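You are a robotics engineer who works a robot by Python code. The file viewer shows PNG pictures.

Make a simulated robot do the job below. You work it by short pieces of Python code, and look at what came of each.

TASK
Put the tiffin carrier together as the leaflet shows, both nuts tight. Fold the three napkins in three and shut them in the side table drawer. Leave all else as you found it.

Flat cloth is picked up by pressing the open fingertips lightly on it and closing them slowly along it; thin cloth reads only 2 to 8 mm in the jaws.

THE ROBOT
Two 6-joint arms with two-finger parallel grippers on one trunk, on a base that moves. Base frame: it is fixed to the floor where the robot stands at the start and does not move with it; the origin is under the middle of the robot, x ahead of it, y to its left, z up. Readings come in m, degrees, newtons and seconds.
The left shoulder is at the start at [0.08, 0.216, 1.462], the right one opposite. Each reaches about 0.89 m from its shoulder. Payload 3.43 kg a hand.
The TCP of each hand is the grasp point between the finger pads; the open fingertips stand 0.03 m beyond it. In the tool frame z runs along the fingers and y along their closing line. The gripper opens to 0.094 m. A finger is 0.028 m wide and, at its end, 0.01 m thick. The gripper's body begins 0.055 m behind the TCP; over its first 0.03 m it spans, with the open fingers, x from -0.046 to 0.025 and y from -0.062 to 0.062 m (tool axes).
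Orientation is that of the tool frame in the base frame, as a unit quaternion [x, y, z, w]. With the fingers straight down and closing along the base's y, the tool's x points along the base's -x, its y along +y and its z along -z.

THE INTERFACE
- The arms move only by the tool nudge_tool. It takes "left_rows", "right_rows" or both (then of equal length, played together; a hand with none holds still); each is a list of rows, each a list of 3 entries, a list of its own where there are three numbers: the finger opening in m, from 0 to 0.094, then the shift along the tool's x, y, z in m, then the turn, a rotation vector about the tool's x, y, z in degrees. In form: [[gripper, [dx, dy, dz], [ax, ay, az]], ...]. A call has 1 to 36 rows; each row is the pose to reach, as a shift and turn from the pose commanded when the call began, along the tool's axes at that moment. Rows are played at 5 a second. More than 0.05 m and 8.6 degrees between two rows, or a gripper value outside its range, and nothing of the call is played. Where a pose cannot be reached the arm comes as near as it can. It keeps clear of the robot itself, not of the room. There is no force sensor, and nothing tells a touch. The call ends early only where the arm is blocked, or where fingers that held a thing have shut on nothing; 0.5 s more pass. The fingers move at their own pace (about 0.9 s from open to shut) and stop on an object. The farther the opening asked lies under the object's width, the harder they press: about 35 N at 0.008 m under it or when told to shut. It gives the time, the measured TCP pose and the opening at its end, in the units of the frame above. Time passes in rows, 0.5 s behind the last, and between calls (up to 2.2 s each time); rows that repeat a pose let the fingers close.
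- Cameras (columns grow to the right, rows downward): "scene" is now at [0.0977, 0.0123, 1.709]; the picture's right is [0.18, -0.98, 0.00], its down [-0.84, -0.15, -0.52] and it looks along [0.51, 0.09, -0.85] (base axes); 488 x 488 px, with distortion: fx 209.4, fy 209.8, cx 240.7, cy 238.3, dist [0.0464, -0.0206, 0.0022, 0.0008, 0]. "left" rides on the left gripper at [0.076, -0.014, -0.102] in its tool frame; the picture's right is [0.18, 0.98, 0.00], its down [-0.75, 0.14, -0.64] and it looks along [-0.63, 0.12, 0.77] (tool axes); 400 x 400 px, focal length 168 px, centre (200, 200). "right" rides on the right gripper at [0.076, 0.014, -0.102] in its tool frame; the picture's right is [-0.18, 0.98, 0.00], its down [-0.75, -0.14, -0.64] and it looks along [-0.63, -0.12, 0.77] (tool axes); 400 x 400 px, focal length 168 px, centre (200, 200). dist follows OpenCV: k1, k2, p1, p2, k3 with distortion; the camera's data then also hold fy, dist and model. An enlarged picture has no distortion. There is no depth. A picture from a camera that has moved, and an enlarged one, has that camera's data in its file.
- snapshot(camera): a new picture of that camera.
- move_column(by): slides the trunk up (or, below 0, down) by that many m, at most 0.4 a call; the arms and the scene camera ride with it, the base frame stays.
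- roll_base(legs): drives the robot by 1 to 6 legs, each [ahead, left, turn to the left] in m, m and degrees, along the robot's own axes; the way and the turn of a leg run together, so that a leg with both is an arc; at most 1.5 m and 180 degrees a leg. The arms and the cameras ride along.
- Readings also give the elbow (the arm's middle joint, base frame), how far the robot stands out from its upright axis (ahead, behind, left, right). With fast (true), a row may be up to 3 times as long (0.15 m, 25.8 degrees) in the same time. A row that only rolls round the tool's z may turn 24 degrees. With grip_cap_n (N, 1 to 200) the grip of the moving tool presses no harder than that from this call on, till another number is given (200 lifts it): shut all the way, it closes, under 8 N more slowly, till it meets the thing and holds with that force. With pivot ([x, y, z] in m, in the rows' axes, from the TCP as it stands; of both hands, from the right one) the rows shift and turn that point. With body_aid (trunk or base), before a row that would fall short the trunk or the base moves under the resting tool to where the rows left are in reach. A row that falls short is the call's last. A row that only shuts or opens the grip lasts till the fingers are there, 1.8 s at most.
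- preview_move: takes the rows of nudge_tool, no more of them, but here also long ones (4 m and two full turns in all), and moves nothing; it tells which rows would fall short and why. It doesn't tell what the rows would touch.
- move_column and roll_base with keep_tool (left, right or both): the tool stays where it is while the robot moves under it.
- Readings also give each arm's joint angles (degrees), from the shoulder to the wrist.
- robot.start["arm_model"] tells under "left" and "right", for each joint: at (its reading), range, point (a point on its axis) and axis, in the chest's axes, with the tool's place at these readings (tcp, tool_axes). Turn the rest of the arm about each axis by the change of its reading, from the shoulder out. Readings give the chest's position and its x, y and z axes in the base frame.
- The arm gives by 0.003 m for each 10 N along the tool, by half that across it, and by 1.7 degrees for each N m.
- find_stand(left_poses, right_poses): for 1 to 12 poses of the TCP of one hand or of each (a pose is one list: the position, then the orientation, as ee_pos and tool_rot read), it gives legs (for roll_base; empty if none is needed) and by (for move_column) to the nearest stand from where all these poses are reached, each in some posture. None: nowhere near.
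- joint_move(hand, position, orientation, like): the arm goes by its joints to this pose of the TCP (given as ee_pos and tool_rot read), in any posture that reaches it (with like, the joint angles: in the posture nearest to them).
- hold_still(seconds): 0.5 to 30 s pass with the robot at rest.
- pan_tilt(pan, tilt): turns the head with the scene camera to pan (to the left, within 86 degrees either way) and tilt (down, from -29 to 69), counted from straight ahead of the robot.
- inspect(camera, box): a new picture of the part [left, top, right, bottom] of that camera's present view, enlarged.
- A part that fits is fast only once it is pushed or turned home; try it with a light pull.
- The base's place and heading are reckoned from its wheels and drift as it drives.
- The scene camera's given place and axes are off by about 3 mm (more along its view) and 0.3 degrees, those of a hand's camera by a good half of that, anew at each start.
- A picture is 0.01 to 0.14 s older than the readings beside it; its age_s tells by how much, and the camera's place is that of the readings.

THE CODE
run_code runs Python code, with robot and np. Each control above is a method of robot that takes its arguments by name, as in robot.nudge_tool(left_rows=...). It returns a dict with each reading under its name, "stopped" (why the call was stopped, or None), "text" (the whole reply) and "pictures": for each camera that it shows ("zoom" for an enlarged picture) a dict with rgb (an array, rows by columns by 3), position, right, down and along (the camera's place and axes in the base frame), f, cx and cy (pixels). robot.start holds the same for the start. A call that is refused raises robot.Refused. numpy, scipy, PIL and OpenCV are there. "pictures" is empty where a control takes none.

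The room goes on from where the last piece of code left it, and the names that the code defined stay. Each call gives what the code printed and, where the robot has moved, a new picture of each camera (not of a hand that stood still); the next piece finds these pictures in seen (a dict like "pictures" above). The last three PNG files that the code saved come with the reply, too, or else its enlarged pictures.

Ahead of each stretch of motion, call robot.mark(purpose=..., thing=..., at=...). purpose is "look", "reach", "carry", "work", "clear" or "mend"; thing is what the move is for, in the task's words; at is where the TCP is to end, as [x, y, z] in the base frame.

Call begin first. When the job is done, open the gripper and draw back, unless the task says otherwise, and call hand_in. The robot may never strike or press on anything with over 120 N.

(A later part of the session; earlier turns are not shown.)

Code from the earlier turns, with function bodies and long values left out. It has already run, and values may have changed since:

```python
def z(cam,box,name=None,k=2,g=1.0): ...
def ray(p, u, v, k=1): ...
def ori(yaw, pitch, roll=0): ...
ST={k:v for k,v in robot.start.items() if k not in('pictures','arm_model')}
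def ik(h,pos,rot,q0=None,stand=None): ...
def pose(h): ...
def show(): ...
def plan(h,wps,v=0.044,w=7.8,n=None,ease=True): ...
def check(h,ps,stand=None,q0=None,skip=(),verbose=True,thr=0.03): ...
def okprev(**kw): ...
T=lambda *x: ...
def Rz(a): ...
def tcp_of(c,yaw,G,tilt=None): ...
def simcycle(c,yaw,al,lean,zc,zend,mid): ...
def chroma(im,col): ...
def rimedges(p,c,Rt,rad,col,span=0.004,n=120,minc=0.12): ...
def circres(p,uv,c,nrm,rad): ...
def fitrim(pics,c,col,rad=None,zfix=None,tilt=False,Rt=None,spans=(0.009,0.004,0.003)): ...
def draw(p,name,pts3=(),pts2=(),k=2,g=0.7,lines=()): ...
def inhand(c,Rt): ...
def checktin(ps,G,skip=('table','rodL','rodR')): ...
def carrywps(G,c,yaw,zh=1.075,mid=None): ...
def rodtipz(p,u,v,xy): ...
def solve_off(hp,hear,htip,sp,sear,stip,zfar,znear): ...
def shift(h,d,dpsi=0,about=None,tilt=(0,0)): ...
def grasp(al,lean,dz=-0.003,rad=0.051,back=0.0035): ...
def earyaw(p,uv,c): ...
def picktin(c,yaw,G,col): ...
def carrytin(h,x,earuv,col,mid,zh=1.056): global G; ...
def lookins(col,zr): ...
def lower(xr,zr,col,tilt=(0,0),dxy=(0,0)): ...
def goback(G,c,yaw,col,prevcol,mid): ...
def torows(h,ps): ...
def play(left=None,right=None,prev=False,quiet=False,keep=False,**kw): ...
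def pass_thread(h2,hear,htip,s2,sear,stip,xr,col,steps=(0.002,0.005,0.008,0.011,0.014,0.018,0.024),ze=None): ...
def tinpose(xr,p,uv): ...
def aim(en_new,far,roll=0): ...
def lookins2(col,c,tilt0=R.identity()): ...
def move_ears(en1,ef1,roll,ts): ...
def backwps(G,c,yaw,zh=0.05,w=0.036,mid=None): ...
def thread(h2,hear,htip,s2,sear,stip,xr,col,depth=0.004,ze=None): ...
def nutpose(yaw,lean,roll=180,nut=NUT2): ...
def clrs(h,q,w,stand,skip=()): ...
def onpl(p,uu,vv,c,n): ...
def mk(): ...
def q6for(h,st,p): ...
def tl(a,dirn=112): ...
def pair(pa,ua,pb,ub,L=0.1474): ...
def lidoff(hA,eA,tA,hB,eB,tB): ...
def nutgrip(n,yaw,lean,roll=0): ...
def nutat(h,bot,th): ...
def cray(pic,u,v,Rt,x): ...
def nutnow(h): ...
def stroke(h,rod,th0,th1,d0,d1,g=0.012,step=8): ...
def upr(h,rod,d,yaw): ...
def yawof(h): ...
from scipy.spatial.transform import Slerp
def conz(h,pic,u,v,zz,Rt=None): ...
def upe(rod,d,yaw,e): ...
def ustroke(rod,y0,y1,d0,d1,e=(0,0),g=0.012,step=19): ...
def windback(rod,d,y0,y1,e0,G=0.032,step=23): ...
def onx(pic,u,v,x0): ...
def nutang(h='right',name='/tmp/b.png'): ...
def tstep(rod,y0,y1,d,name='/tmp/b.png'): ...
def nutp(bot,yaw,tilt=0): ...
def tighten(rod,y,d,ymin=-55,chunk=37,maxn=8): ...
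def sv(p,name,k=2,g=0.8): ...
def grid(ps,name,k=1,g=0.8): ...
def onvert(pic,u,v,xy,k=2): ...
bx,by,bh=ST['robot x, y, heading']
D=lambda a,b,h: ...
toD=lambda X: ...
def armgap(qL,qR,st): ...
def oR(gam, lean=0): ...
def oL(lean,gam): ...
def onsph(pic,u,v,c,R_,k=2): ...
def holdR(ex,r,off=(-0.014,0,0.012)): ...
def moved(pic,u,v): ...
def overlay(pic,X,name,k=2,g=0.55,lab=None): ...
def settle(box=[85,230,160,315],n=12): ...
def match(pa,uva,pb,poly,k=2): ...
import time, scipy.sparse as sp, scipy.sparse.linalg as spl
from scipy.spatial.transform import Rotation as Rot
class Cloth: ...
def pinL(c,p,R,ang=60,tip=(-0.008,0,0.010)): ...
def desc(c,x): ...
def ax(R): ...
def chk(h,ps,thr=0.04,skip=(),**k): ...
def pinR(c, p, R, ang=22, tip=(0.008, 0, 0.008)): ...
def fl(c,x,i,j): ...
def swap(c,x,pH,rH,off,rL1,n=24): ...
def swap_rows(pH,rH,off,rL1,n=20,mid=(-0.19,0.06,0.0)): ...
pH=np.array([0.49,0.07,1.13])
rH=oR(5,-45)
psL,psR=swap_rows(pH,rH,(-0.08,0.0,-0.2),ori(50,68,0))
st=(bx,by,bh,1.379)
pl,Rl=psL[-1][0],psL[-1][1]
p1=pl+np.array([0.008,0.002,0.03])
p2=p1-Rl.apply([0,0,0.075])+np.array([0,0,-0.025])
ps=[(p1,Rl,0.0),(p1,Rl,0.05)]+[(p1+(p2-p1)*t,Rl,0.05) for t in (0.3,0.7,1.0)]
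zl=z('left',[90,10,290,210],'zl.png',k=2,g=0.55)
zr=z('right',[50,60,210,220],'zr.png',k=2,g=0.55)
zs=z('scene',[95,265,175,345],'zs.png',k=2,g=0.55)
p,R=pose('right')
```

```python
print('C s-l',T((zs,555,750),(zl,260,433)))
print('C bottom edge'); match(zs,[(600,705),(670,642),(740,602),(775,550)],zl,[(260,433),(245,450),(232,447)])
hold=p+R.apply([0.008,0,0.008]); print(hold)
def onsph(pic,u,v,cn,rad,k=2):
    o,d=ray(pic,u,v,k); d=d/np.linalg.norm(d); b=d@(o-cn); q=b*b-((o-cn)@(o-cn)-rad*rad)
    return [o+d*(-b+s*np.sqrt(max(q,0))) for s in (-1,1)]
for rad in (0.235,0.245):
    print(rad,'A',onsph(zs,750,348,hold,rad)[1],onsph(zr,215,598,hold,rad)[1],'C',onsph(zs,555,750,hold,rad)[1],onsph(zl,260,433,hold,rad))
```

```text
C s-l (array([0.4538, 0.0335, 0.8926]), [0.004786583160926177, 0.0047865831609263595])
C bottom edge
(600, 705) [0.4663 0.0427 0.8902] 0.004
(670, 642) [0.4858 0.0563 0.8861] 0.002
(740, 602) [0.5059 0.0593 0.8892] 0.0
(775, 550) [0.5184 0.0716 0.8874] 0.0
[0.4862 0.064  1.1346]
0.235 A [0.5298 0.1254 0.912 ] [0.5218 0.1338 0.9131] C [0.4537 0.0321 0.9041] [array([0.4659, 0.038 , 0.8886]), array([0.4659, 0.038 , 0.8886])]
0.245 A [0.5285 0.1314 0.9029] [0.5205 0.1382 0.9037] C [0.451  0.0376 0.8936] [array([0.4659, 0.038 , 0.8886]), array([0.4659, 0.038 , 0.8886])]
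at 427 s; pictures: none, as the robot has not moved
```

```python
def oX(gam,lean,sx):
    "tool z tilted by gam toward +V, then by lean about V toward +U; sx=+1: tool x toward +V, -1: toward -V"
    R=oR(gam,lean)
    return R*Rot.from_euler('z',180,degrees=True) if sx>0 else R
def tcp_at(Pt,R,tip=(0,0,0.03)): return Pt-R.apply(tip)
def stage(a,h,RLx,RRx,zc,bL=0.325,bR=0.11,stand=None,verbose=True):
    st=stand or (bx,by,bh,zc)
    pl=tcp_at(D(a,bL,h),RLx); pr=tcp_at(D(a,bR,h),RRx)
    ql,el=ik('left',pl,RLx,stand=st); qr,er=ik('right',pr,RRx,stand=st)
    if verbose: print(f'a {a:.3f} h {h:.3f} zc {zc}','L',np.round(ql),round(el,4),'R',np.round(qr),round(er,4),'gap',armgap(ql,qr,st))
    return pl,pr,ql,qr
for zc in (1.38,1.46):
  for a0 in (0.21,0.12):
    for (a,h) in ((a0,0.26),(a0-0.09,0.15),(a0+0.01,0.08),(a0-0.065,0.03)):
        stage(a,h,oX(15,25,1),oX(45,-25,1),zc)
```

```text
a 0.210 h 0.260 zc 1.38 L [  -7.   37.    0.   69.   21.  -86. -164.] 0.0 R [-18. -12.   0. 113.  37. -45. 172.] 0.0949 gap 0.142
a 0.120 h 0.150 zc 1.38 L [   1.   34.    0.   57.   21.  -73. -172.] 0.0205 R [-48.   1.   0.  92. 158.  47.  63.] 0.0 gap 0.078
a 0.220 h 0.080 zc 1.38 L [  -9.   42.    0.   29.   22.  -51. -172.] 0.0167 R [-24.  -7.   0.  81.  40. -20. 172.] 0.0517 gap 0.145
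a 0.145 h 0.030 zc 1.38 L [  -4.   39.    0.   27.   18.  -46. -172.] 0.0435 R [-45.   4.   0.  67. 146.  26.  76.] 0.0 gap 0.132
a 0.120 h 0.260 zc 1.38 L [   2.   36.    0.   72.   24.  -90. -172.] 0.0 R [-29.  -5.   0. 102.  40. -34. 172.] 0.1209 gap 0.124
a 0.030 h 0.150 zc 1.38 L [   8.   33.    0.   59.   19.  -77. -172.] 0.0451 R [-56.  12.   0.  78. 149.  49.  75.] 0.0 gap 0.038
a 0.130 h 0.080 zc 1.38 L [  -2.   36.    0.   41.   19.  -59. -172.] 0.0325 R [-47.   2.   0.  78. 153.  35.  69.] 0.0 gap 0.117
a 0.055 h 0.030 zc 1.38 L [   3.   37.    0.   31.   15.  -50. -172.] 0.0616 R [-54.  16.   0.  50. 131.  28.  97.] 0.0 gap 0.121
a 0.210 h 0.260 zc 1.46 L [  -7.   37.    0.   55.   22.  -73. -169.] 0.0 R [-21. -11.   0. 100.  38. -34. 172.] 0.0773 gap 0.155
a 0.120 h 0.150 zc 1.46 L [  -1.   36.    0.   39.   18.  -57. -172.] 0.0371 R [-48.   4.   0.  75. 150.  34.  73.] 0.0 gap 0.12
a 0.220 h 0.080 zc 1.46 L [ -11.   41.    0.   18.   21.  -35. -172.] 0.0529 R [-34.  -1.   0.  66. 159.  16.  59.] 0.0 gap 0.128
a 0.145 h 0.030 zc 1.46 L [  -6.   38.    0.   18.   17.  -32. -172.] 0.0804 R [-45.  17.   0.  30.  84.  14. 142.] 0.0 gap 0.12
a 0.120 h 0.260 zc 1.46 L [   1.   34.    0.   62.   22.  -78. -172.] 0.0148 R [-48.   1.   0.  98. 159.  52.  60.] 0.0 gap 0.069
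a 0.030 h 0.150 zc 1.46 L [   6.   35.    0.   43.   16.  -61. -172.] 0.0594 R [-56.  16.   0.  58. 139.  35.  89.] 0.0 gap 0.091
a 0.130 h 0.080 zc 1.46 L [  -4.   39.    0.   22.   17.  -40. -172.] 0.057 R [-47.   9.   0.  54. 133.  21.  92.] 0.0 gap 0.126
a 0.055 h 0.030 zc 1.46 L [   2.   37.    0.   19.   12.  -34. -172.] 0.0896 R [-53.  30.   0.  13.  80.  18. 152.] 0.0256 gap 0.118
at 427 s; pictures: none, as the robot has not moved
```

```python
for (u,v),s in zip([(750,348),(715,378),(700,410),(687,445)],(0,0.018,0.033,0.05)):
    print('s',np.round(onsph(zs,u,v,hold,np.hypot(0.243,s))[1],3))
for (u,v),s in zip([(215,598),(237,570),(234,520),(243,495)],(0,0.018,0.04,0.05)):
    print('r',np.round(onsph(zr,u,v,hold,np.hypot(0.243,s))[1],3))
for (u,v),s in zip([(655,357),(600,325),(520,285),(440,255)],(0.22,0.18,0.13,0.08)):
    print('top s',np.round(onsph(zs,u,v,hold,s)[1],3))
q0=np.array(ST['right_joint angles'][:4]) ; print(ST['right_joint angles'])
for zc in (1.38,1.46):
  for pp in ([0.52,0.08,1.12],[0.55,0.08,1.15]):
    for yaw,lean in ((0,0),(0,15),(20,15),(20,30),(40,20),(40,35)):
        R=ori(yaw,lean,90); q,e=ik('right',np.array(pp),R,q0=np.array([-30,30,0,100,-10,-100,-100.]),stand=(bx,by,bh,zc))
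        print(zc,pp,yaw,lean,np.round(q),round(e,4), np.round(R.as_matrix()[:,0],2))
print(np.round(ori(180,45,90).as_matrix().T,2))
```

```text
s [0.529 0.13  0.905]
s [0.516 0.127 0.901]
s [0.509 0.121 0.897]
s [0.503 0.114 0.892]
r [0.521 0.137 0.906]
r [0.51  0.133 0.902]
r [0.501 0.12  0.895]
r [0.494 0.114 0.892]
top s [0.506 0.127 0.925]
top s [0.501 0.118 0.964]
top s [0.494 0.106 1.012]
top s [0.488 0.09  1.059]
[-19.0, 29.9, 0.0, 104.7, 44.2, -105.7, 41.3]
1.38 [0.52, 0.08, 1.12] 0 0 [ -31.   36.    0.   93.   -0. -115. -146.] 0.0687 [-0.  1.  0.]
1.38 [0.52, 0.08, 1.12] 0 15 [ -36.   41.    0.   81.  -20. -115. -152.] 0.0846 [-0.  1. -0.]
1.38 [0.52, 0.08, 1.12] 20 15 [ -37.   38.    0.   88.  -22. -115. -172.] 0.0719 [-0.34  0.94 -0.  ]
1.38 [0.52, 0.08, 1.12] 20 30 [ -42.   42.    0.   78.  -39. -115. -172.] 0.0684 [-0.34  0.94 -0.  ]
1.38 [0.52, 0.08, 1.12] 40 20 [ -40.   39.    0.   86.  -24. -115. -172.] 0.0893 [-0.64  0.77 -0.  ]
1.38 [0.52, 0.08, 1.12] 40 35 [ -45.   42.    0.   75.  -42. -115. -172.] 0.0864 [-0.64  0.77 -0.  ]
1.38 [0.55, 0.08, 1.15] 0 0 [ -28.   34.    0.  101.   -0. -115. -149.] 0.0901 [-0.  1.  0.]
1.38 [0.55, 0.08, 1.15] 0 15 [ -35.   37.    0.   93.  -24. -115. -158.] 0.1046 [-0.  1. -0.]
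1.38 [0.55, 0.08, 1.15] 20 15 [ -35.   36.    0.   96.  -23. -115. -172.] 0.0928 [-0.34  0.94 -0.  ]
1.38 [0.55, 0.08, 1.15] 20 30 [ -41.   39.    0.   86.  -42. -115. -172.] 0.0901 [-0.34  0.94 -0.  ]
1.38 [0.55, 0.08, 1.15] 40 20 [ -38.   36.    0.   96.  -24. -115. -172.] 0.1127 [-0.64  0.77 -0.  ]
1.38 [0.55, 0.08, 1.15] 40 35 [ -44.   39.    0.   83.  -44. -115. -172.] 0.1106 [-0.64  0.77 -0.  ]
1.46 [0.52, 0.08, 1.12] 0 0 [ -31.   34.    0.   86.    0. -115. -146.] 0.0266 [-0.  1.  0.]
1.46 [0.52, 0.08, 1.12] 0 15 [ -35.   39.    0.   74.  -15. -115. -149.] 0.0422 [-0.  1. -0.]
1.46 [0.52, 0.08, 1.12] 20 15 [ -36.   36.    0.   81.  -18. -115. -169.] 0.0311 [-0.34  0.94 -0.  ]
1.46 [0.52, 0.08, 1.12] 20 30 [ -41.   38.    0.   73.  -34. -115. -171.] 0.029 [-0.34  0.94 -0.  ]
1.46 [0.52, 0.08, 1.12] 40 20 [ -40.   36.    0.   80.  -22. -115. -172.] 0.0592 [-0.64  0.77 -0.  ]
1.46 [0.52, 0.08, 1.12] 40 35 [ -45.   38.    0.   72.  -39. -114. -172.] 0.0574 [-0.64  0.77 -0.  ]
1.46 [0.55, 0.08, 1.15] 0 0 [ -28.   31.    0.   94.    0. -115. -149.] 0.0498 [-0.  1.  0.]
1.46 [0.55, 0.08, 1.15] 0 15 [ -33.   35.    0.   85.  -18. -115. -154.] 0.0655 [-0.  1. -0.]
1.46 [0.55, 0.08, 1.15] 20 15 [ -34.   33.    0.   90.  -19. -115. -172.] 0.0529 [-0.34  0.94 -0.  ]
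1.46 [0.55, 0.08, 1.15] 20 30 [ -40.   35.    0.   81.  -36. -115. -172.] 0.0506 [-0.34  0.94 -0.  ]
1.46 [0.55, 0.08, 1.15] 40 20 [ -38.   33.    0.   89.  -23. -115. -172.] 0.0805 [-0.64  0.77 -0.  ]
1.46 [0.55, 0.08, 1.15] 40 35 [ -43.   35.    0.   79.  -41. -115. -172.] 0.0786 [-0.64  0.77 -0.  ]
[[ 0.   -1.   -0.  ]
 [-0.71 -0.    0.71]
 [-0.71  0.   -0.71]]
at 427 s; pictures: none, as the robot has not moved
```

```python
pr,Rr=pose('right'); pl,Rl=pose('left')
n=24
ts=[0.7*s+0.3*(3*s*s-2*s**3) for s in np.linspace(0,1,n+1)[1:]]
psR=[(pr,Rr*Rot.from_euler('z',-180*t,degrees=True),0.0) for t in ts]
rPre=ori(38,60,0); pPre=np.array([0.37,-0.04,0.965])
sl=Slerp([0,1],Rot.concatenate([Rl,rPre]))
psL=[(pl+(pPre-pl)*t,sl(t)*Rot.from_euler('z',180*t,degrees=True),0.045) for t in ts]
print(max(np.degrees((a[1].inv()*b[1]).magnitude()) for a,b in zip(psL,psL[1:])))
qL=chk('left',psL,0.07); qR=chk('right',psR,0.07)
print(min(armgap(a,b,st) for a,b in zip(qL,qR)))
print(np.degrees((psL[-1][1].inv()*ori(38,60,180)).magnitude()))
```

```text
8.880298317637179
left 24 rows, ik err 0.1651 q end [ -20.  -36.    0.  127.  -19.  -26. -172.] min [ -20.  -36.    0.  111.  -19.  -89. -172.] max [ 29. -10.   0. 133.  63. -26. -80.] step 19.0
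   near: {}
right 24 rows, ik err 0.0 q end [ -19.   30.    0.  105.   44. -106. -139.] min [ -19.   30.    0.  105.   44. -106. -139.] max [ -19.   30.    0.  105.   44. -106.   36.] step 9.0
   near: {}
0.108
3.1805546814635168e-15
at 427 s; pictures: none, as the robot has not moved
```

```python
n=26
ts=[0.7*s+0.3*(3*s*s-2*s**3) for s in np.linspace(0,1,n+1)[1:]]
psR=[(pr,Rr*Rot.from_euler('z',-180*t,degrees=True),0.0) for t in ts]
psL=[(pl+(pPre-pl)*t,sl(t)*Rot.from_euler('z',-180*t,degrees=True),0.045) for t in ts]
mx=max(np.degrees((a[1].inv()*b[1]).magnitude()) for a,b in zip(psL,psL[1:])); print(mx)
o=check('left',psL,thr=0.07); qL=o[0]; qR=chk('right',psR,0.07)
g=min(armgap(a,b,st) for a,b in zip(qL,qR)); print(g)
if mx<8.5 and o[1]<1e-3 and g>0.05 and okprev(left=psL,right=psR):
    robot.mark(purpose='reach',thing='corner of the pink napkin',at=[float(v) for v in pPre])
    r=play(left=psL,right=psR); show()
```

```text
7.750465771875467
left 26 rows, ik err 0.0 q end [ 30. -11.   0. 117.  60. -94. 106.] min [ 28. -12.   0. 111.  60. -94. -69.] max [ 30. -11.   0. 117.  63. -77. 106.] step 8.0
   near: {}
right 26 rows, ik err 0.0 q end [ -19.   30.    0.  105.   44. -106. -139.] min [ -19.   30.    0.  105.   44. -106. -139.] max [ -19.   30.    0.  105.   44. -106.   36.] step 8.0
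   near: {}
0.164
26 rows: every row is in reach
left 26 rows; off mm [-0.2  0.1 -0.2] deg [-0.13 -0.06  0.05] w 0.0456
right 26 rows; off mm [0.2 0.4 0.4] deg [-0.09  0.04 -0.22] w 0.0016
left [ 0.3698 -0.0399  0.9648] z [ 0.683  0.533 -0.5  ] y [ 0.616 -0.788  0.002] w 0.0456 q [30.3, -11.1, 0.0, 116.9, 59.9, -93.7, 106.3] elb [0.402, -0.414, 1.017]
right [0.4919 0.0722 1.1411] z [-0.732  0.021 -0.681] y [ 0.68   0.082 -0.728] w 0.0016 q [-19.0, 30.0, 0.0, 104.7, 44.1, -105.7, -138.5] elb [0.735, -0.166, 1.084]
base [0.6034, -0.4555, 92.9] chest [0.6035, -0.4548, 1.3793] out [0.63, 0.36, 0.42, 0.33] t 432.6
at 433 s; pictures: scene, right, left
```

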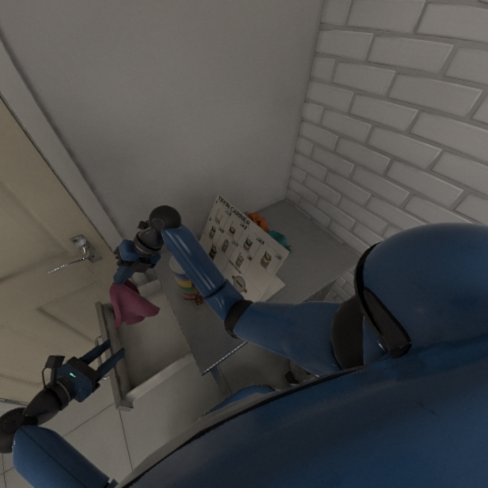

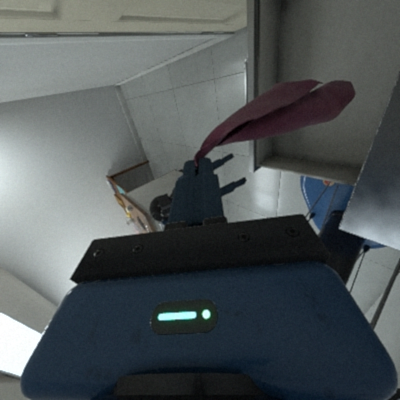

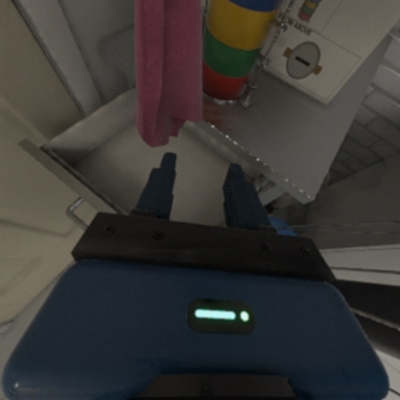

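```python
zl=z('left',[90,0,260,170],'zl.png',k=2,g=0.55)
zr=z('right',[185,30,365,210],'zr.png',k=2,g=0.55)
zs=z('scene',[95,265,175,345],'zs.png',k=2,g=0.55)
```

```text
at 434 s; pictures: zl.png, zr.png, zs.png
```

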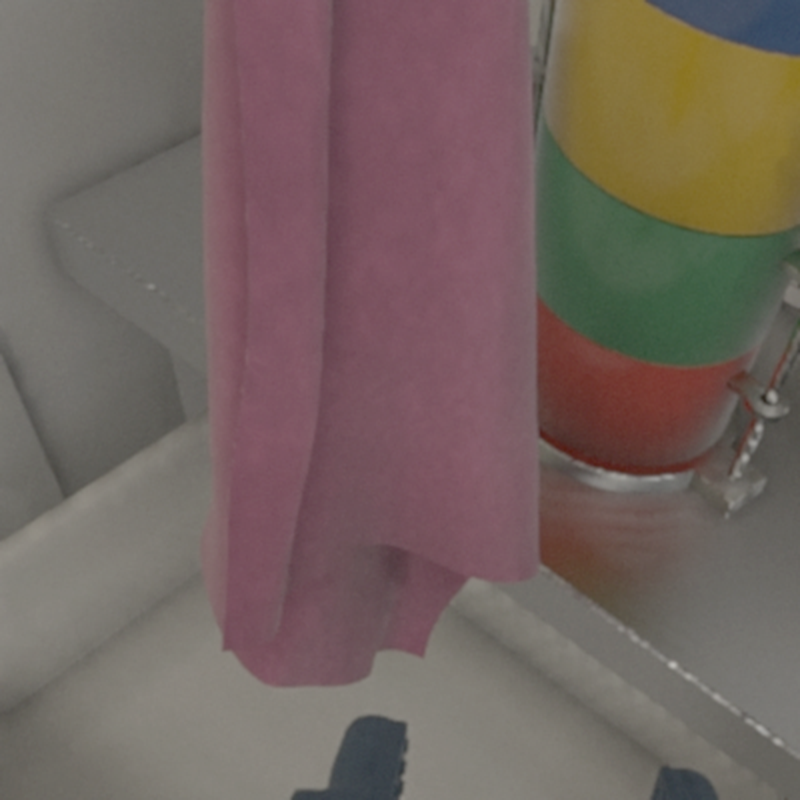

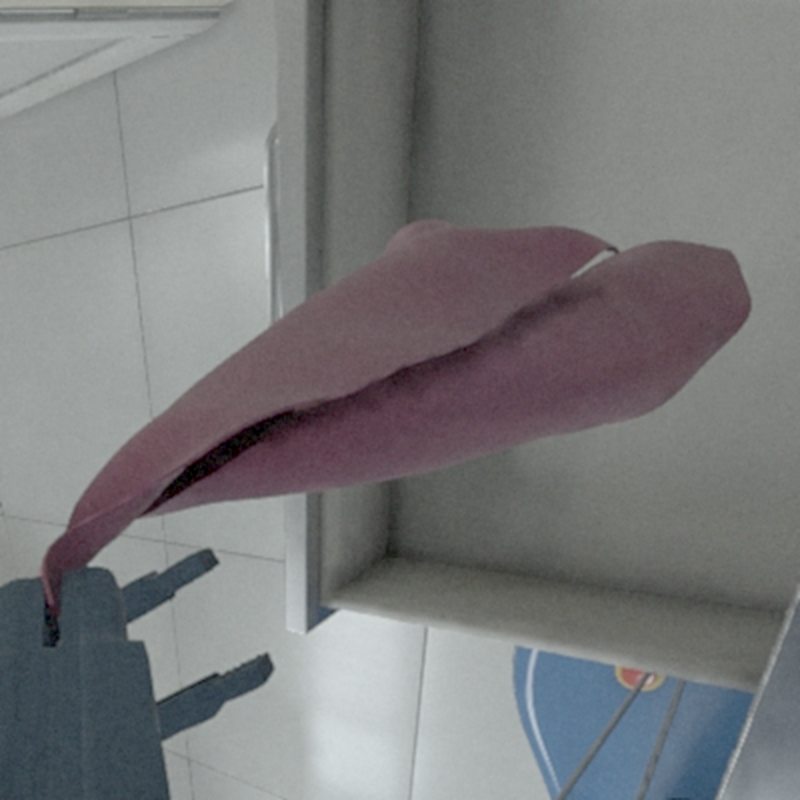

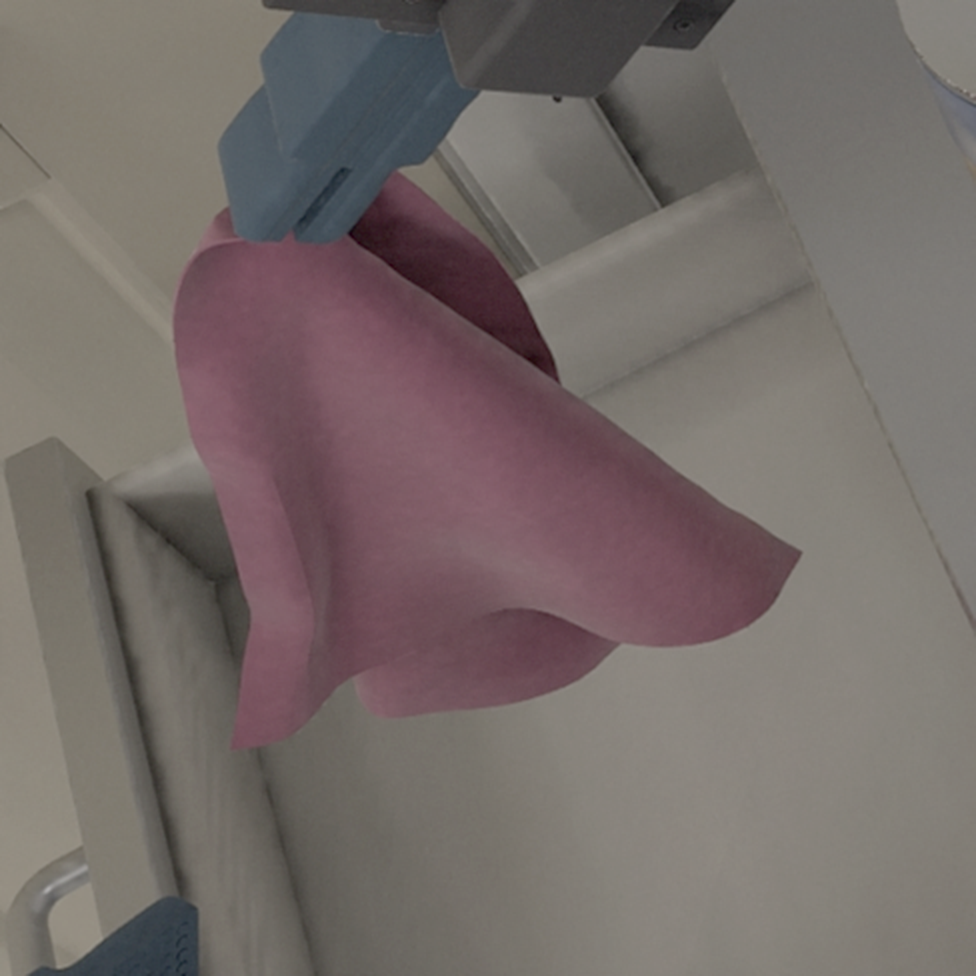

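```python
print(T((zs,232,750),(zl,222,650)))
print('top'); match(zs,[(240,680),(250,610),(230,530),(205,460)],zl,[(222,650),(228,500),(243,390),(247,250),(238,60),(236,0)])
print('bottom'); match(zs,[(262,745),(292,737),(318,708),(350,678),(385,665)],zl,[(222,650),(250,648),(275,640),(290,560),(330,545),(390,545),(470,578),(535,578)])
print('bottom alt'); match(zs,[(262,745),(292,737),(318,708),(350,678),(385,665)],zl,[(222,650),(237,653),(250,673),(270,686),(340,686),(370,672),(375,650)])
zl2=z('left',[120,100,190,170],'zl.png',k=2,g=0.55)
zs2=z('scene',[102,302,136,336],'zs.png',k=2,g=0.55)
```

```text
(array([0.3814, 0.0598, 0.9236]), [0.0016594178728317143, 0.0016594178728317776])
top
(240, 680) [0.3945 0.064  0.9514] 0.0
(250, 610) [0.4069 0.0681 0.9749] 0.0001
(230, 530) [0.4158 0.0719 1.0071] 0.0001
(205, 460) [0.4192 0.0819 1.0169] 0.0056
bottom
(262, 745) [0.3994 0.0407 0.9559] 0.0
(292, 737) [0.4054 0.0413 0.9525] 0.0
(318, 708) [0.4084 0.0532 0.9405] 0.0
(350, 678) [0.412  0.0671 0.9246] 0.0
(385, 665) [0.4202 0.0682 0.9216] 0.0
bottom alt
(262, 745) [0.3849 0.0647 0.9143] 0.0
(292, 737) [0.3898 0.0678 0.9065] 0.0
(318, 708) [0.393  0.0804 0.8933] 0.0002
(350, 678) [0.3983 0.092  0.8797] 0.0014
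(385, 665) [0.4034 0.1006 0.8662] 0.0002
at 434 s; pictures: zl.png, zs.png
```

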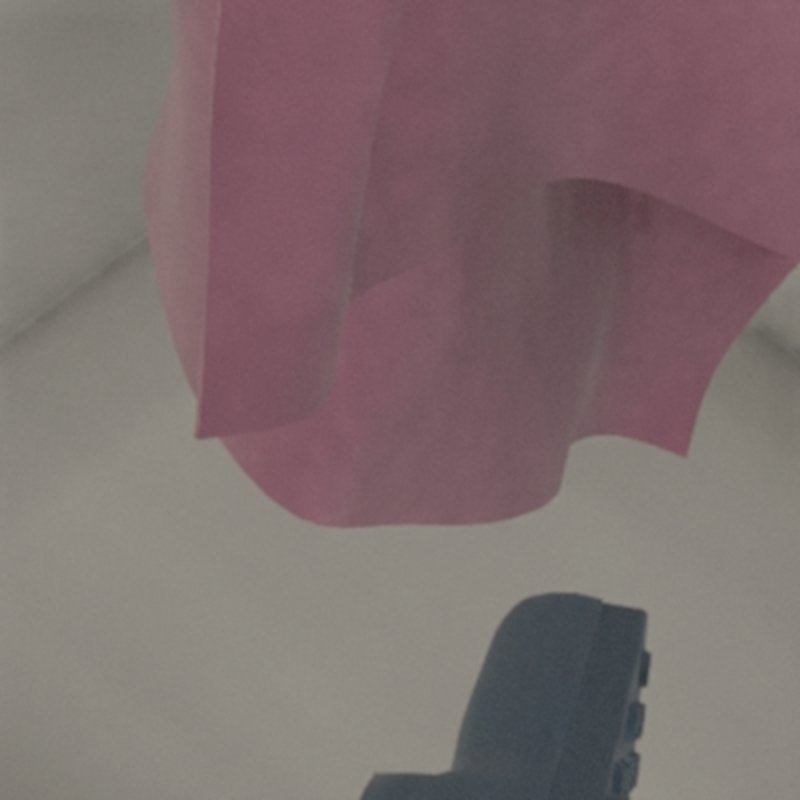

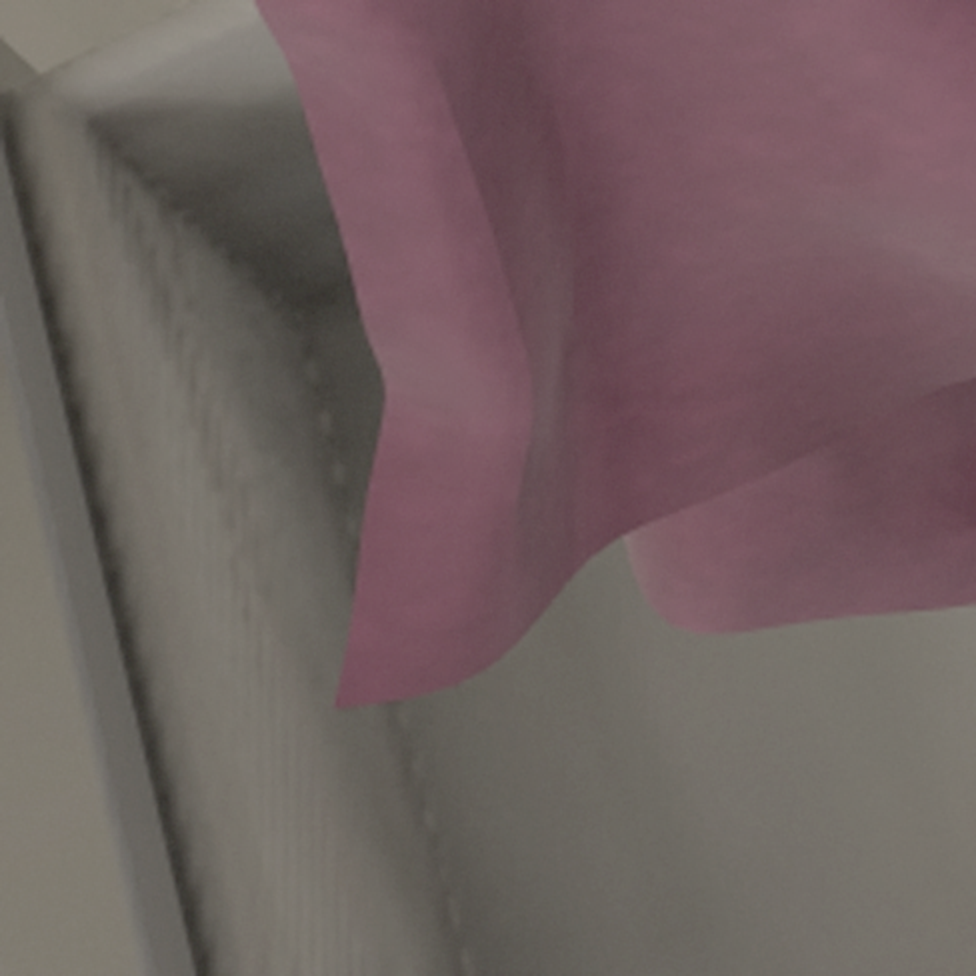

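```python
print(T((zs2,335,708),(zl2,196,437)))
print('bottom'); Eb=match(zs2,[(400,700),(460,684),(520,638),(570,580),(625,535),(720,495)],zl2,[(196,437),(260,429),(305,418),(328,395),(340,345),(352,298),(420,265),(545,182)])
print('top'); Et=match(zs2,[(352,620),(365,510),(384,395),(340,240)],zl2,[(196,437),(203,390),(210,200),(218,0)])
A=T((zs2,335,708),(zl2,196,437))[0]
for yaw in (10,20,30):
    for lean in (50,60):
        R=ori(yaw,lean,180); pg=A-R.apply([-0.006,0,0.008])
        print(yaw,lean,np.round(ik('left',pg-R.apply([0,0,0.05]),R)[0]),np.round(ik('left',pg,R)[0]),round(ik('left',pg-R.apply([0,0,0.05]),R)[1],4))
```

```text
(array([0.3812, 0.0597, 0.9238]), [0.0019521144710171376, 0.0019521144710170698])
bottom
(400, 700) [0.3844 0.064  0.9154] 0.0003
(460, 684) [0.3888 0.0663 0.9099] 0.0
(520, 638) [0.392  0.0752 0.8988] 0.0
(570, 580) [0.3949 0.0851 0.8879] 0.001
(625, 535) [0.3987 0.093  0.8782] 0.0015
(720, 495) [0.4048 0.1034 0.8623] 0.0004
top
(352, 620) [0.3897 0.0609 0.9421] 0.0
(365, 510) [0.3971 0.065  0.9559] 0.0
(384, 395) [0.401  0.0759 0.9518] 0.0042
(340, 240) [0.4023 0.0879 0.9515] 0.0127
10 50 [  23.   17.    0.   89.   53. -112.   93.] [  18.   15.    0.   87.   51. -106.   92.] 0.0
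10 60 [  26.   18.    0.   82.   61. -111.   89.] [  21.   15.    0.   80.   60. -105.   88.] 0.0
20 50 [  24.   12.    0.   97.   53. -107.  100.] [ 19.  10.   0.  93.  51. -99.  99.] 0.0
20 60 [  27.   11.    0.   90.   62. -105.   95.] [ 22.  10.   0.  87.  61. -98.  95.] 0.0
30 50 [  24.    6.    0.  104.   51. -100.  108.] [ 18.   6.   0.  98.  49. -92. 107.] 0.0
30 60 [ 28.   5.   0.  98.  61. -97. 101.] [ 21.   5.   0.  94.  60. -90. 101.] 0.0
at 434 s; pictures: none, as the robot has not moved
```

```python
def pln(pic,a,b,k=2):
    d1=ray(pic,*a,k)[1]; d2=ray(pic,*b,k)[1]; n=np.cross(d1,d2); return n/np.linalg.norm(n), d2/np.linalg.norm(d2)-d1/np.linalg.norm(d1)
def dirs(n,dd,t):
    e=np.cross(n,t); e/=np.linalg.norm(e); return e if e@dd>0 else -e
def ye(e): return f"yaw {np.degrees(np.arctan2(e[1],e[0])):.0f} el {np.degrees(np.arcsin(e[2])):.0f}"
n1,d1=pln(zs2,(335,708),(365,510)); n2,d2=pln(zl2,(196,437),(210,200))
t=dirs(n1,d1,n2); print('top',t,ye(t), np.degrees(np.arccos(abs(n1@n2))))
for a,b in (((460,684),(305,418)),((520,638),(328,395)),((625,535),(352,298))):
    m1,e1=pln(zs2,(335,708),a); m2,e2=pln(zl2,(196,437),b)
    print(ye(dirs(m1,e1,t)),'|',ye(dirs(m2,e2,t)),'|',ye(dirs(m1,e1,m2)),np.degrees(np.arccos(abs(m1@m2))))
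```

```text
top [0.4787 0.2559 0.8398] yaw 28 el 57 30.56039782605117
yaw -0 el -30 | yaw 3 el -30 | yaw -2 el -26 17.568007062939994
yaw 17 el -32 | yaw 14 el -32 | yaw 22 el -37 15.097322798105274
yaw 34 el -33 | yaw 35 el -33 | yaw 30 el -27 1.6127203606535894
at 434 s; pictures: none, as the robot has not moved
```

```python
rG=ori(19,49,180); pG=A-rG.apply([-0.006,0,0.007])
psL=plan('left',[(pG-rG.apply([0,0,0.075])+np.array([0.004,-0.018,0]),ori(23,52,180),0.045),(pG-rG.apply([0,0,0.045]),rG,0.042),(pG,rG,0.04)],v=0.025)
o=check('left',psL,thr=0.07)
for p_,R_,g_ in psL: print(np.round(R_.inv().apply(A-p_),3))
if o[1]<1e-3:
    robot.mark(purpose='reach',thing='corner of the pink napkin',at=[float(v) for v in pG])
    r=play(left=psL)
    zl=z('left',[150,110,250,210],'zl.png',k=2,g=0.55)
    zs=z('scene',[85,290,145,350],'zs.png',k=2,g=0.55)
```

```text
left 8 rows, ik err 0.0 q end [  18.   11.    0.   92.   50. -100.   99.] min [  18.   -8.    0.   92.   50. -109.   99.] max [ 31.  12.   0. 115.  60. -97. 106.] step 6.0
   near: {}
[-0.003 -0.062  0.084]
[-0.006 -0.045  0.089]
[-0.008 -0.027  0.088]
[-0.008 -0.01   0.081]
[-0.006 -0.002  0.059]
[-0.006  0.002  0.036]
[-0.006  0.002  0.016]
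[-0.006 -0.     0.007]
left 8 rows; off mm [ 0.   0.5 -0.2] deg [ 0.28 -0.34 -0.05] w 0.0413
at 436 s; pictures: scene, left, zl.png, zs.png
```

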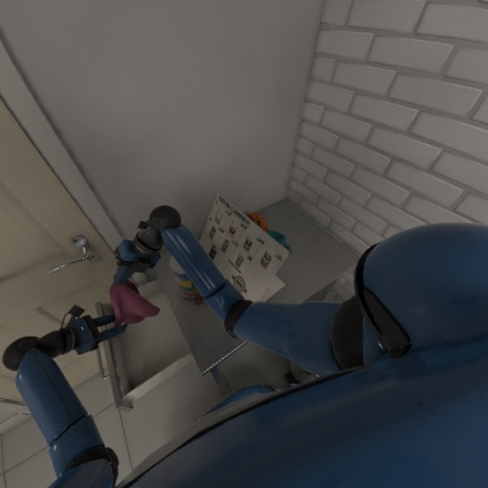

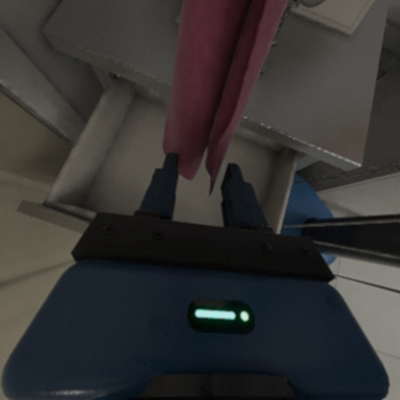

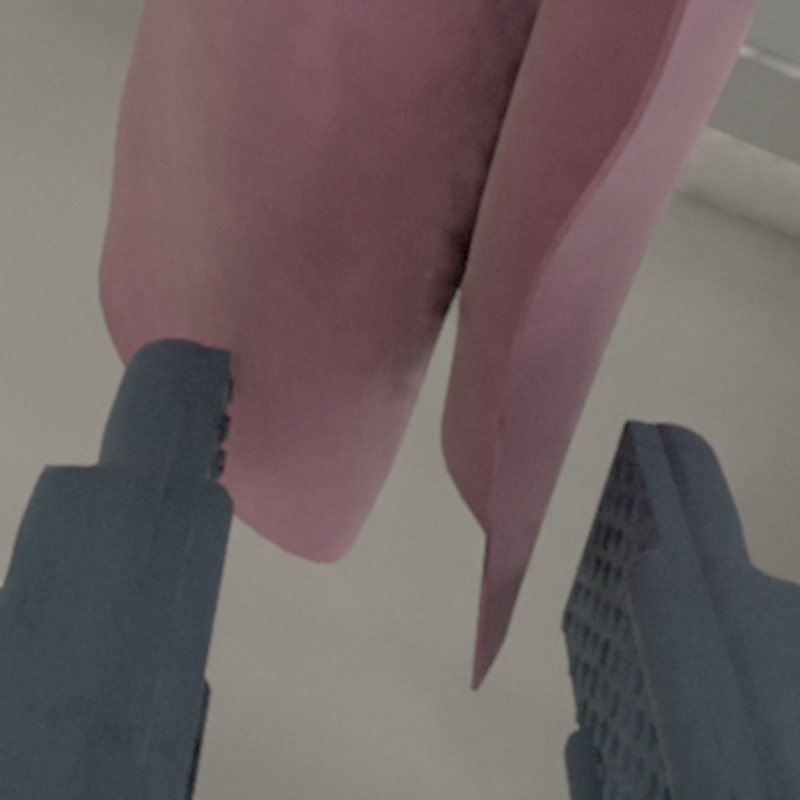

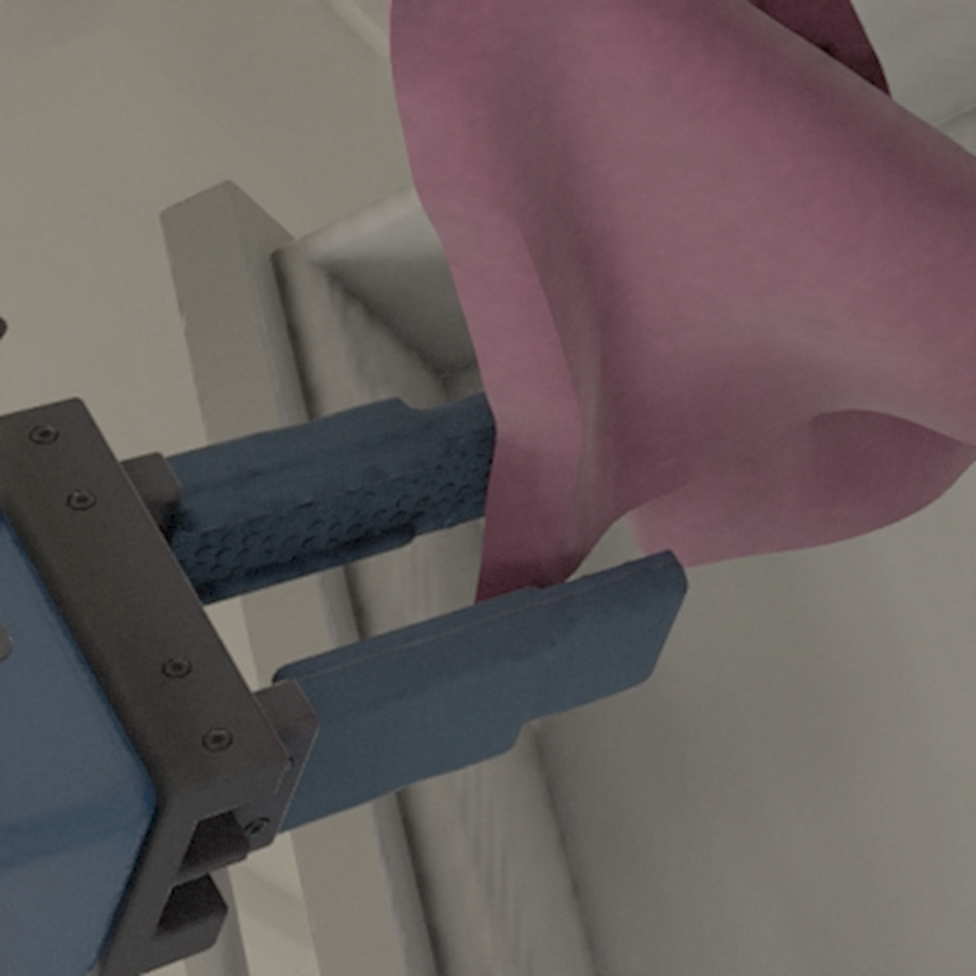

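```python
from PIL import Image, ImageDraw
def drape2d(path,Lg=0.014,mu=0.6,mus=0.6,th=0.004,N=50,L=0.246,ds=0.002,release=True,floor=None,rec=None):
    h=L/(N-1); m=np.full(N,h); m[[0,-1]]=h/2; B=Lg**3
    ks=3000.; kc=30.
    x=np.c_[np.full(N,path[0][0]),path[0][1]-np.arange(N)*h]; x[:,0]+=1e-4*(np.arange(N)/N)**2
    D2=np.zeros((N-2,N))
    for i in range(N-2): D2[i,i:i+3]=[1,-2,1]
    Q=B*D2.T@D2/h**3; Q2=np.kron(Q,np.eye(2))
    II,JJ=np.meshgrid(np.arange(N),np.arange(N-1),indexing='ij'); far=np.abs(II-JJ-0.5)>3
    def contacts(x):
        a=x[:-1]; e=x[1:]-a; w=x[:,None]-a[None]; t=np.clip((w*e).sum(2)/(e*e).sum(1),0,1)
        d=w-t[:,:,None]*e; dist=np.where(far,np.linalg.norm(d,axis=2),9); j=dist.argmin(1); i=np.arange(N); ok=dist[i,j]<th*1.6
        i,j=i[ok],j[ok]; W=np.zeros((len(i),N)); r=np.arange(len(i)); W[r,i]=1; W[r,j]=-(1-t[i,j]); W[r,j+1]=-t[i,j]
        n=d[i,j]/dist[i,j][:,None]; off=np.full(len(i),th); mm=np.full(len(i),mus)
        k=np.where(x[:,1]<th*1.2)[0]; Wf=np.eye(N)[k]
        W=np.r_[W,Wf]; n=np.r_[n,np.tile([0,1.],(len(k),1))]; off=np.r_[off,np.full(len(k),th/2)]; mm=np.r_[mm,np.full(len(k),mu)]
        Jn=(W[:,:,None]*n[:,None,:]).reshape(len(W),2*N); tt=n[:,::-1]*[1,-1]; Jt=(W[:,:,None]*tt[:,None,:]).reshape(len(W),2*N)
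        return Jn,Jt,off,mm
    def step(x,pin,reg=20.):
        x0=x.ravel().copy(); Jn,Jt,off,mm=contacts(x); lam=kc*np.maximum(0,off-Jn@x0)*mm; eps=2e-5
        def En(v,full=False):
            X=v.reshape(N,2); e=X[1:]-X[:-1]; l=np.linalg.norm(e,axis=1); pen=np.maximum(0,off-Jn@v); s=Jt@(v-x0); sq=np.sqrt(s*s+eps*eps); mr=np.repeat(m,2)*reg
            E=m@X[:,1]+0.5*v@Q2@v+0.5*ks*((l-h)**2).sum()+0.5*kc*(pen**2).sum()+lam@sq+0.5*(mr*(v-x0)**2).sum()
            if pin is not None: E+=0.5*ks*((X[0]-pin)**2).sum()
            if not full: return E
            u=e/l[:,None]; f=ks*(l-h)[:,None]*u; g=np.zeros((N,2)); g[1:]+=f; g[:-1]-=f; g[:,1]+=m
            H=Q2+np.diag(mr)+kc*(Jn.T*(pen>0))@Jn+(Jt.T*(lam/sq))@Jt
            uu=u[:,:,None]*u[:,None,:]; Hb=ks*(uu+np.maximum(0,1-h/l)[:,None,None]*(np.eye(2)-uu)); H4=H.reshape(N,2,N,2); i=np.arange(N-1)
            H4[i,:,i,:]+=Hb; H4[i+1,:,i+1,:]+=Hb; H4[i,:,i+1,:]-=Hb; H4[i+1,:,i,:]-=Hb
            if pin is not None: g[0]+=ks*(X[0]-pin); H[0,0]+=ks; H[1,1]+=ks
            return E,g.ravel()+Q2@v-kc*Jn.T@pen+Jt.T@(lam*s/sq)+mr*(v-x0),H
        v=x0.copy()
        for it in range(25):
            E,g,H=En(v,True); d=-np.linalg.solve(H,g); a=min(1,0.0015/np.abs(d).max())
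            while a>1e-4 and En(v+a*d)>E: a/=2
            v=v+a*d
            if np.abs(d).max()<2e-6: break
        return v.reshape(N,2)
    fr=[]
    for a,b in zip(path,path[1:]):
        a,b=np.array(a),np.array(b); n=int(np.ceil(np.linalg.norm(b-a)/ds))
        for k in range(1,n+1): x=step(x,a+(b-a)*k/n)
        fr.append(x.copy())
    if release:
        for k in range(60): x=step(x,None)
        fr.append(x.copy())
    return fr
def legs(x):
    dx=np.diff(x[:,0]); s=np.sign(dx); t=[0]+[i+1 for i in range(len(s)-1) if s[i]*s[i+1]<0]+[len(x)-1]
    return np.round(x[t[::-1],0],3), round(x[:,1].max(),3)
def draw(frs,name,S=1500):
    W,H=330,420; im=Image.new('RGB',(W*min(4,len(frs)),H*((len(frs)+3)//4)),'white'); d=ImageDraw.Draw(im)
    for k,(lab,fr) in enumerate(frs):
        ox,oy=W*(k%4)+230,H*(k//4)+400; d.text((ox-220,oy-395),lab,fill='black'); d.line([ox-220,oy,ox+90,oy],fill='gray')
        for j,x in enumerate(fr): d.line([(ox+a*S,oy-b*S) for a,b in x],fill='red' if j==len(fr)-1 else (120,120,255),width=2 if j==len(fr)-1 else 1)
    im.save(name)
t0=time.time(); frs=[]
path=[(0,0.25),(-0.085,0.16),(0.0,0.085),(-0.07,0.03)]
for Lg in (0.008,0.012,0.016,0.02):
    fr=drape2d(path,Lg=Lg); frs.append((f'Lg {Lg}',fr)); print(Lg,legs(fr[-1]),round(time.time()-t0,1))
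draw(frs,'d.png')
```

```text
0.008 (array([ 0.005, -0.094, -0.016, -0.074]), np.float64(0.01)) 0.3
0.012 (array([ 0.005, -0.088, -0.013, -0.076]), np.float64(0.015)) 0.7
0.016 (array([ 0.005, -0.086, -0.012, -0.068]), np.float64(0.017)) 1.0
0.02 (array([ 0.004, -0.085, -0.01 , -0.063]), np.float64(0.023)) 1.3
at 436 s; pictures: d.png
```

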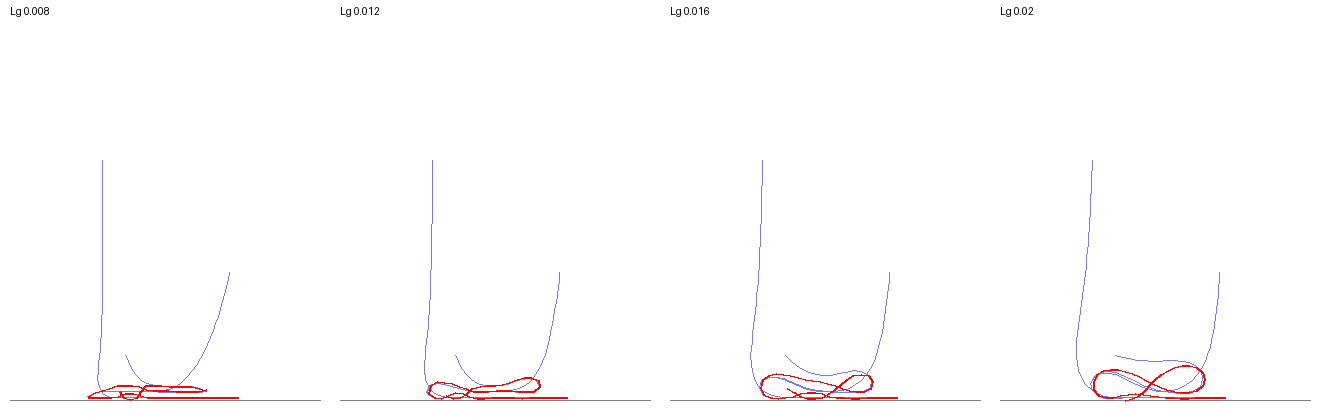

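```python
def ev(P,cases=((0.009,0.6),(0.014,0.4),(0.014,1.0),(0.019,0.6)),show_=False):
    path=[(0,0.25),(P[0],P[1]),(P[2],P[3]),(P[4],0.055),(P[5],0.028)]
    out=[];frs=[]
    for Lg,mu in cases:
        fr=drape2d(path,Lg=Lg,mu=mu,mus=mu,release=False,ds=0.003); l,hh=legs(fr[-1]); out.append(l); frs.append((f'Lg {Lg} mu {mu}',fr))
    if show_: draw(frs,'d.png')
    return out
for P in ([-0.07,0.17,0.012,0.085,-0.015,-0.068],[-0.065,0.175,0.015,0.09,-0.015,-0.068],[-0.07,0.175,0.02,0.09,-0.01,-0.07],[-0.065,0.165,0.015,0.085,-0.01,-0.07],[-0.07,0.18,0.01,0.085,-0.015,-0.07]):
    print(P,*ev(P))
_=ev([-0.07,0.175,0.012,0.085,-0.015,-0.07],show_=True); print(_)
```

```text
[-0.07, 0.17, 0.012, 0.085, -0.015, -0.068] [ 0.006 -0.083 -0.021 -0.024 -0.009 -0.068] [ 0.007 -0.08  -0.006 -0.068] [ 0.007 -0.081 -0.006 -0.068] [ 0.007 -0.079 -0.005 -0.068]
[-0.065, 0.175, 0.015, 0.09, -0.015, -0.068] [ 0.007 -0.083 -0.003 -0.068] [ 0.007 -0.076 -0.002 -0.068] [ 0.007 -0.076 -0.002 -0.068] [ 0.007 -0.075 -0.002 -0.068]
[-0.07, 0.175, 0.02, 0.09, -0.01, -0.07] [ 0.007 -0.084 -0.004 -0.07 ] [ 0.007 -0.075 -0.001 -0.07 ] [ 0.007 -0.076 -0.002 -0.07 ] [ 0.007 -0.074 -0.001 -0.07 ]
[-0.065, 0.165, 0.015, 0.085, -0.01, -0.07] [ 0.007 -0.082 -0.004 -0.07 ] [ 0.008 -0.079 -0.006 -0.07 ] [ 0.008 -0.08  -0.006 -0.07 ] [ 0.008 -0.078 -0.005 -0.07 ]
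[-0.07, 0.18, 0.01, 0.085, -0.015, -0.07] [ 0.006 -0.084 -0.023 -0.028 -0.012 -0.07 ] [ 0.007 -0.08  -0.007 -0.07 ] [ 0.007 -0.081 -0.007 -0.07 ] [ 0.007 -0.08  -0.006 -0.07 ]
[array([ 0.006, -0.084, -0.023, -0.027, -0.012, -0.07 ]), array([ 0.007, -0.08 , -0.006, -0.07 ]), array([ 0.007, -0.08 , -0.006, -0.07 ]), array([ 0.007, -0.079, -0.006, -0.07 ])]
at 436 s; pictures: d.png
```

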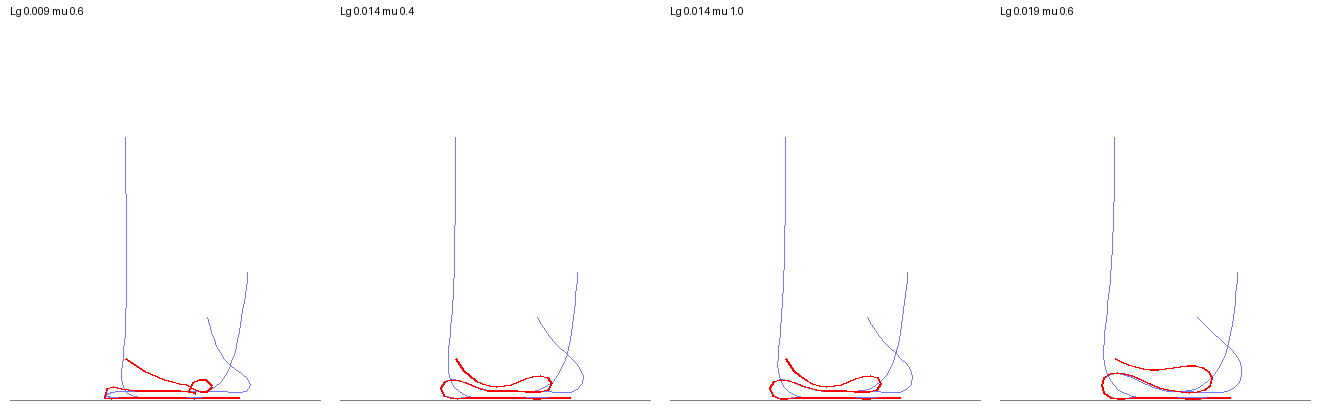

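```python
pl,Rl=pose('left'); o_,d_=ray(zl,476,689,2); ol=Rl.inv().apply(o_-pl); dl=Rl.inv().apply(d_)
for yy in (0.007,0.009,0.011): print(np.round(ol+dl*(-yy-ol[1])/dl[1],4), np.round(ol+dl*(yy-ol[1])/dl[1],4))
print('A in tool',Rl.inv().apply(A-pl))
tipL=np.array([-0.006,0,0.007]); tipR=np.array([0.008,0,0.008])
def stg(a,h,lL,gL,gR,lR,bL=0.318,bR=0.08):
    RL_,RR_=oL(lL,gL),oR(gR,lR)
    return (D(a,bL,h)-RL_.apply(tipL),RL_,0.0),(D(a,bR,h)-RR_.apply(tipR),RR_,0.0)
def rep(S,zc=1.379,stand=None):
    st_=stand or (bx,by,bh,zc)
    for (l,r) in S:
        ql,el=ik('left',l[0],l[1],stand=st_); qr,er=ik('right',r[0],r[1],stand=st_)
        cl={k:v for k,v in clrs('left',ql,0.0,st_).items() if v<0.035}; cr={k:v for k,v in clrs('right',qr,0.0,st_).items() if v<0.035}
        print('L',np.round(ql),round(el,3),'R',np.round(qr),round(er,3),'gap',armgap(ql,qr,st_),{k:round(v,3) for k,v in cl.items()},{k:round(v,3) for k,v in cr.items()})
a0=0.195
S=[stg(a0,0.262,20,12,22,0),stg(a0-0.068,0.175,22,12,22,0),stg(a0+0.018,0.09,15,12,20,5),stg(a0-0.012,0.056,20,12,18,8),stg(a0-0.062,0.036,28,12,15,12)]
rep(S)
```

```text
[ 0.0494 -0.007  -0.0684] [-0.0004  0.007  -0.0038]
[ 0.0565 -0.009  -0.0776] [-0.0075  0.009   0.0054]
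[ 0.0636 -0.011  -0.0868] [-0.0146  0.011   0.0146]
A in tool [-0.006   0.0005  0.0067]
L [ -8.  38.   0.  66.  17. -87.  15.] 0.0 R [ -41.   13.    0.  107.  -13. -102.   33.] 0.0 gap 0.015 {} {}
L [ -0.  36.   0.  53.  21. -76.   3.] 0.0 R [-48.  16.   0.  87. -15. -87.  43.] 0.0 gap 0.001 {} {}
L [-11.  50.   0.  12.  15. -46.   8.] 0.011 R [-40.  10.   0.  80. -16. -77.  38.] 0.0 gap 0.05 {} {}
L [ -7.  46.   0.  12.  24. -42.  -2.] 0.024 R [-44.  16.   0.  65. -18. -74.  43.] 0.0 gap 0.047 {} {}
L [  0.  44.   0.  12.  36. -42. -17.] 0.034 R [-49.  30.   0.  40. -20. -69.  51.] 0.0 gap 0.033 {} {'hand-dnear': 0.033}
at 436 s; pictures: none, as the robot has not moved
```

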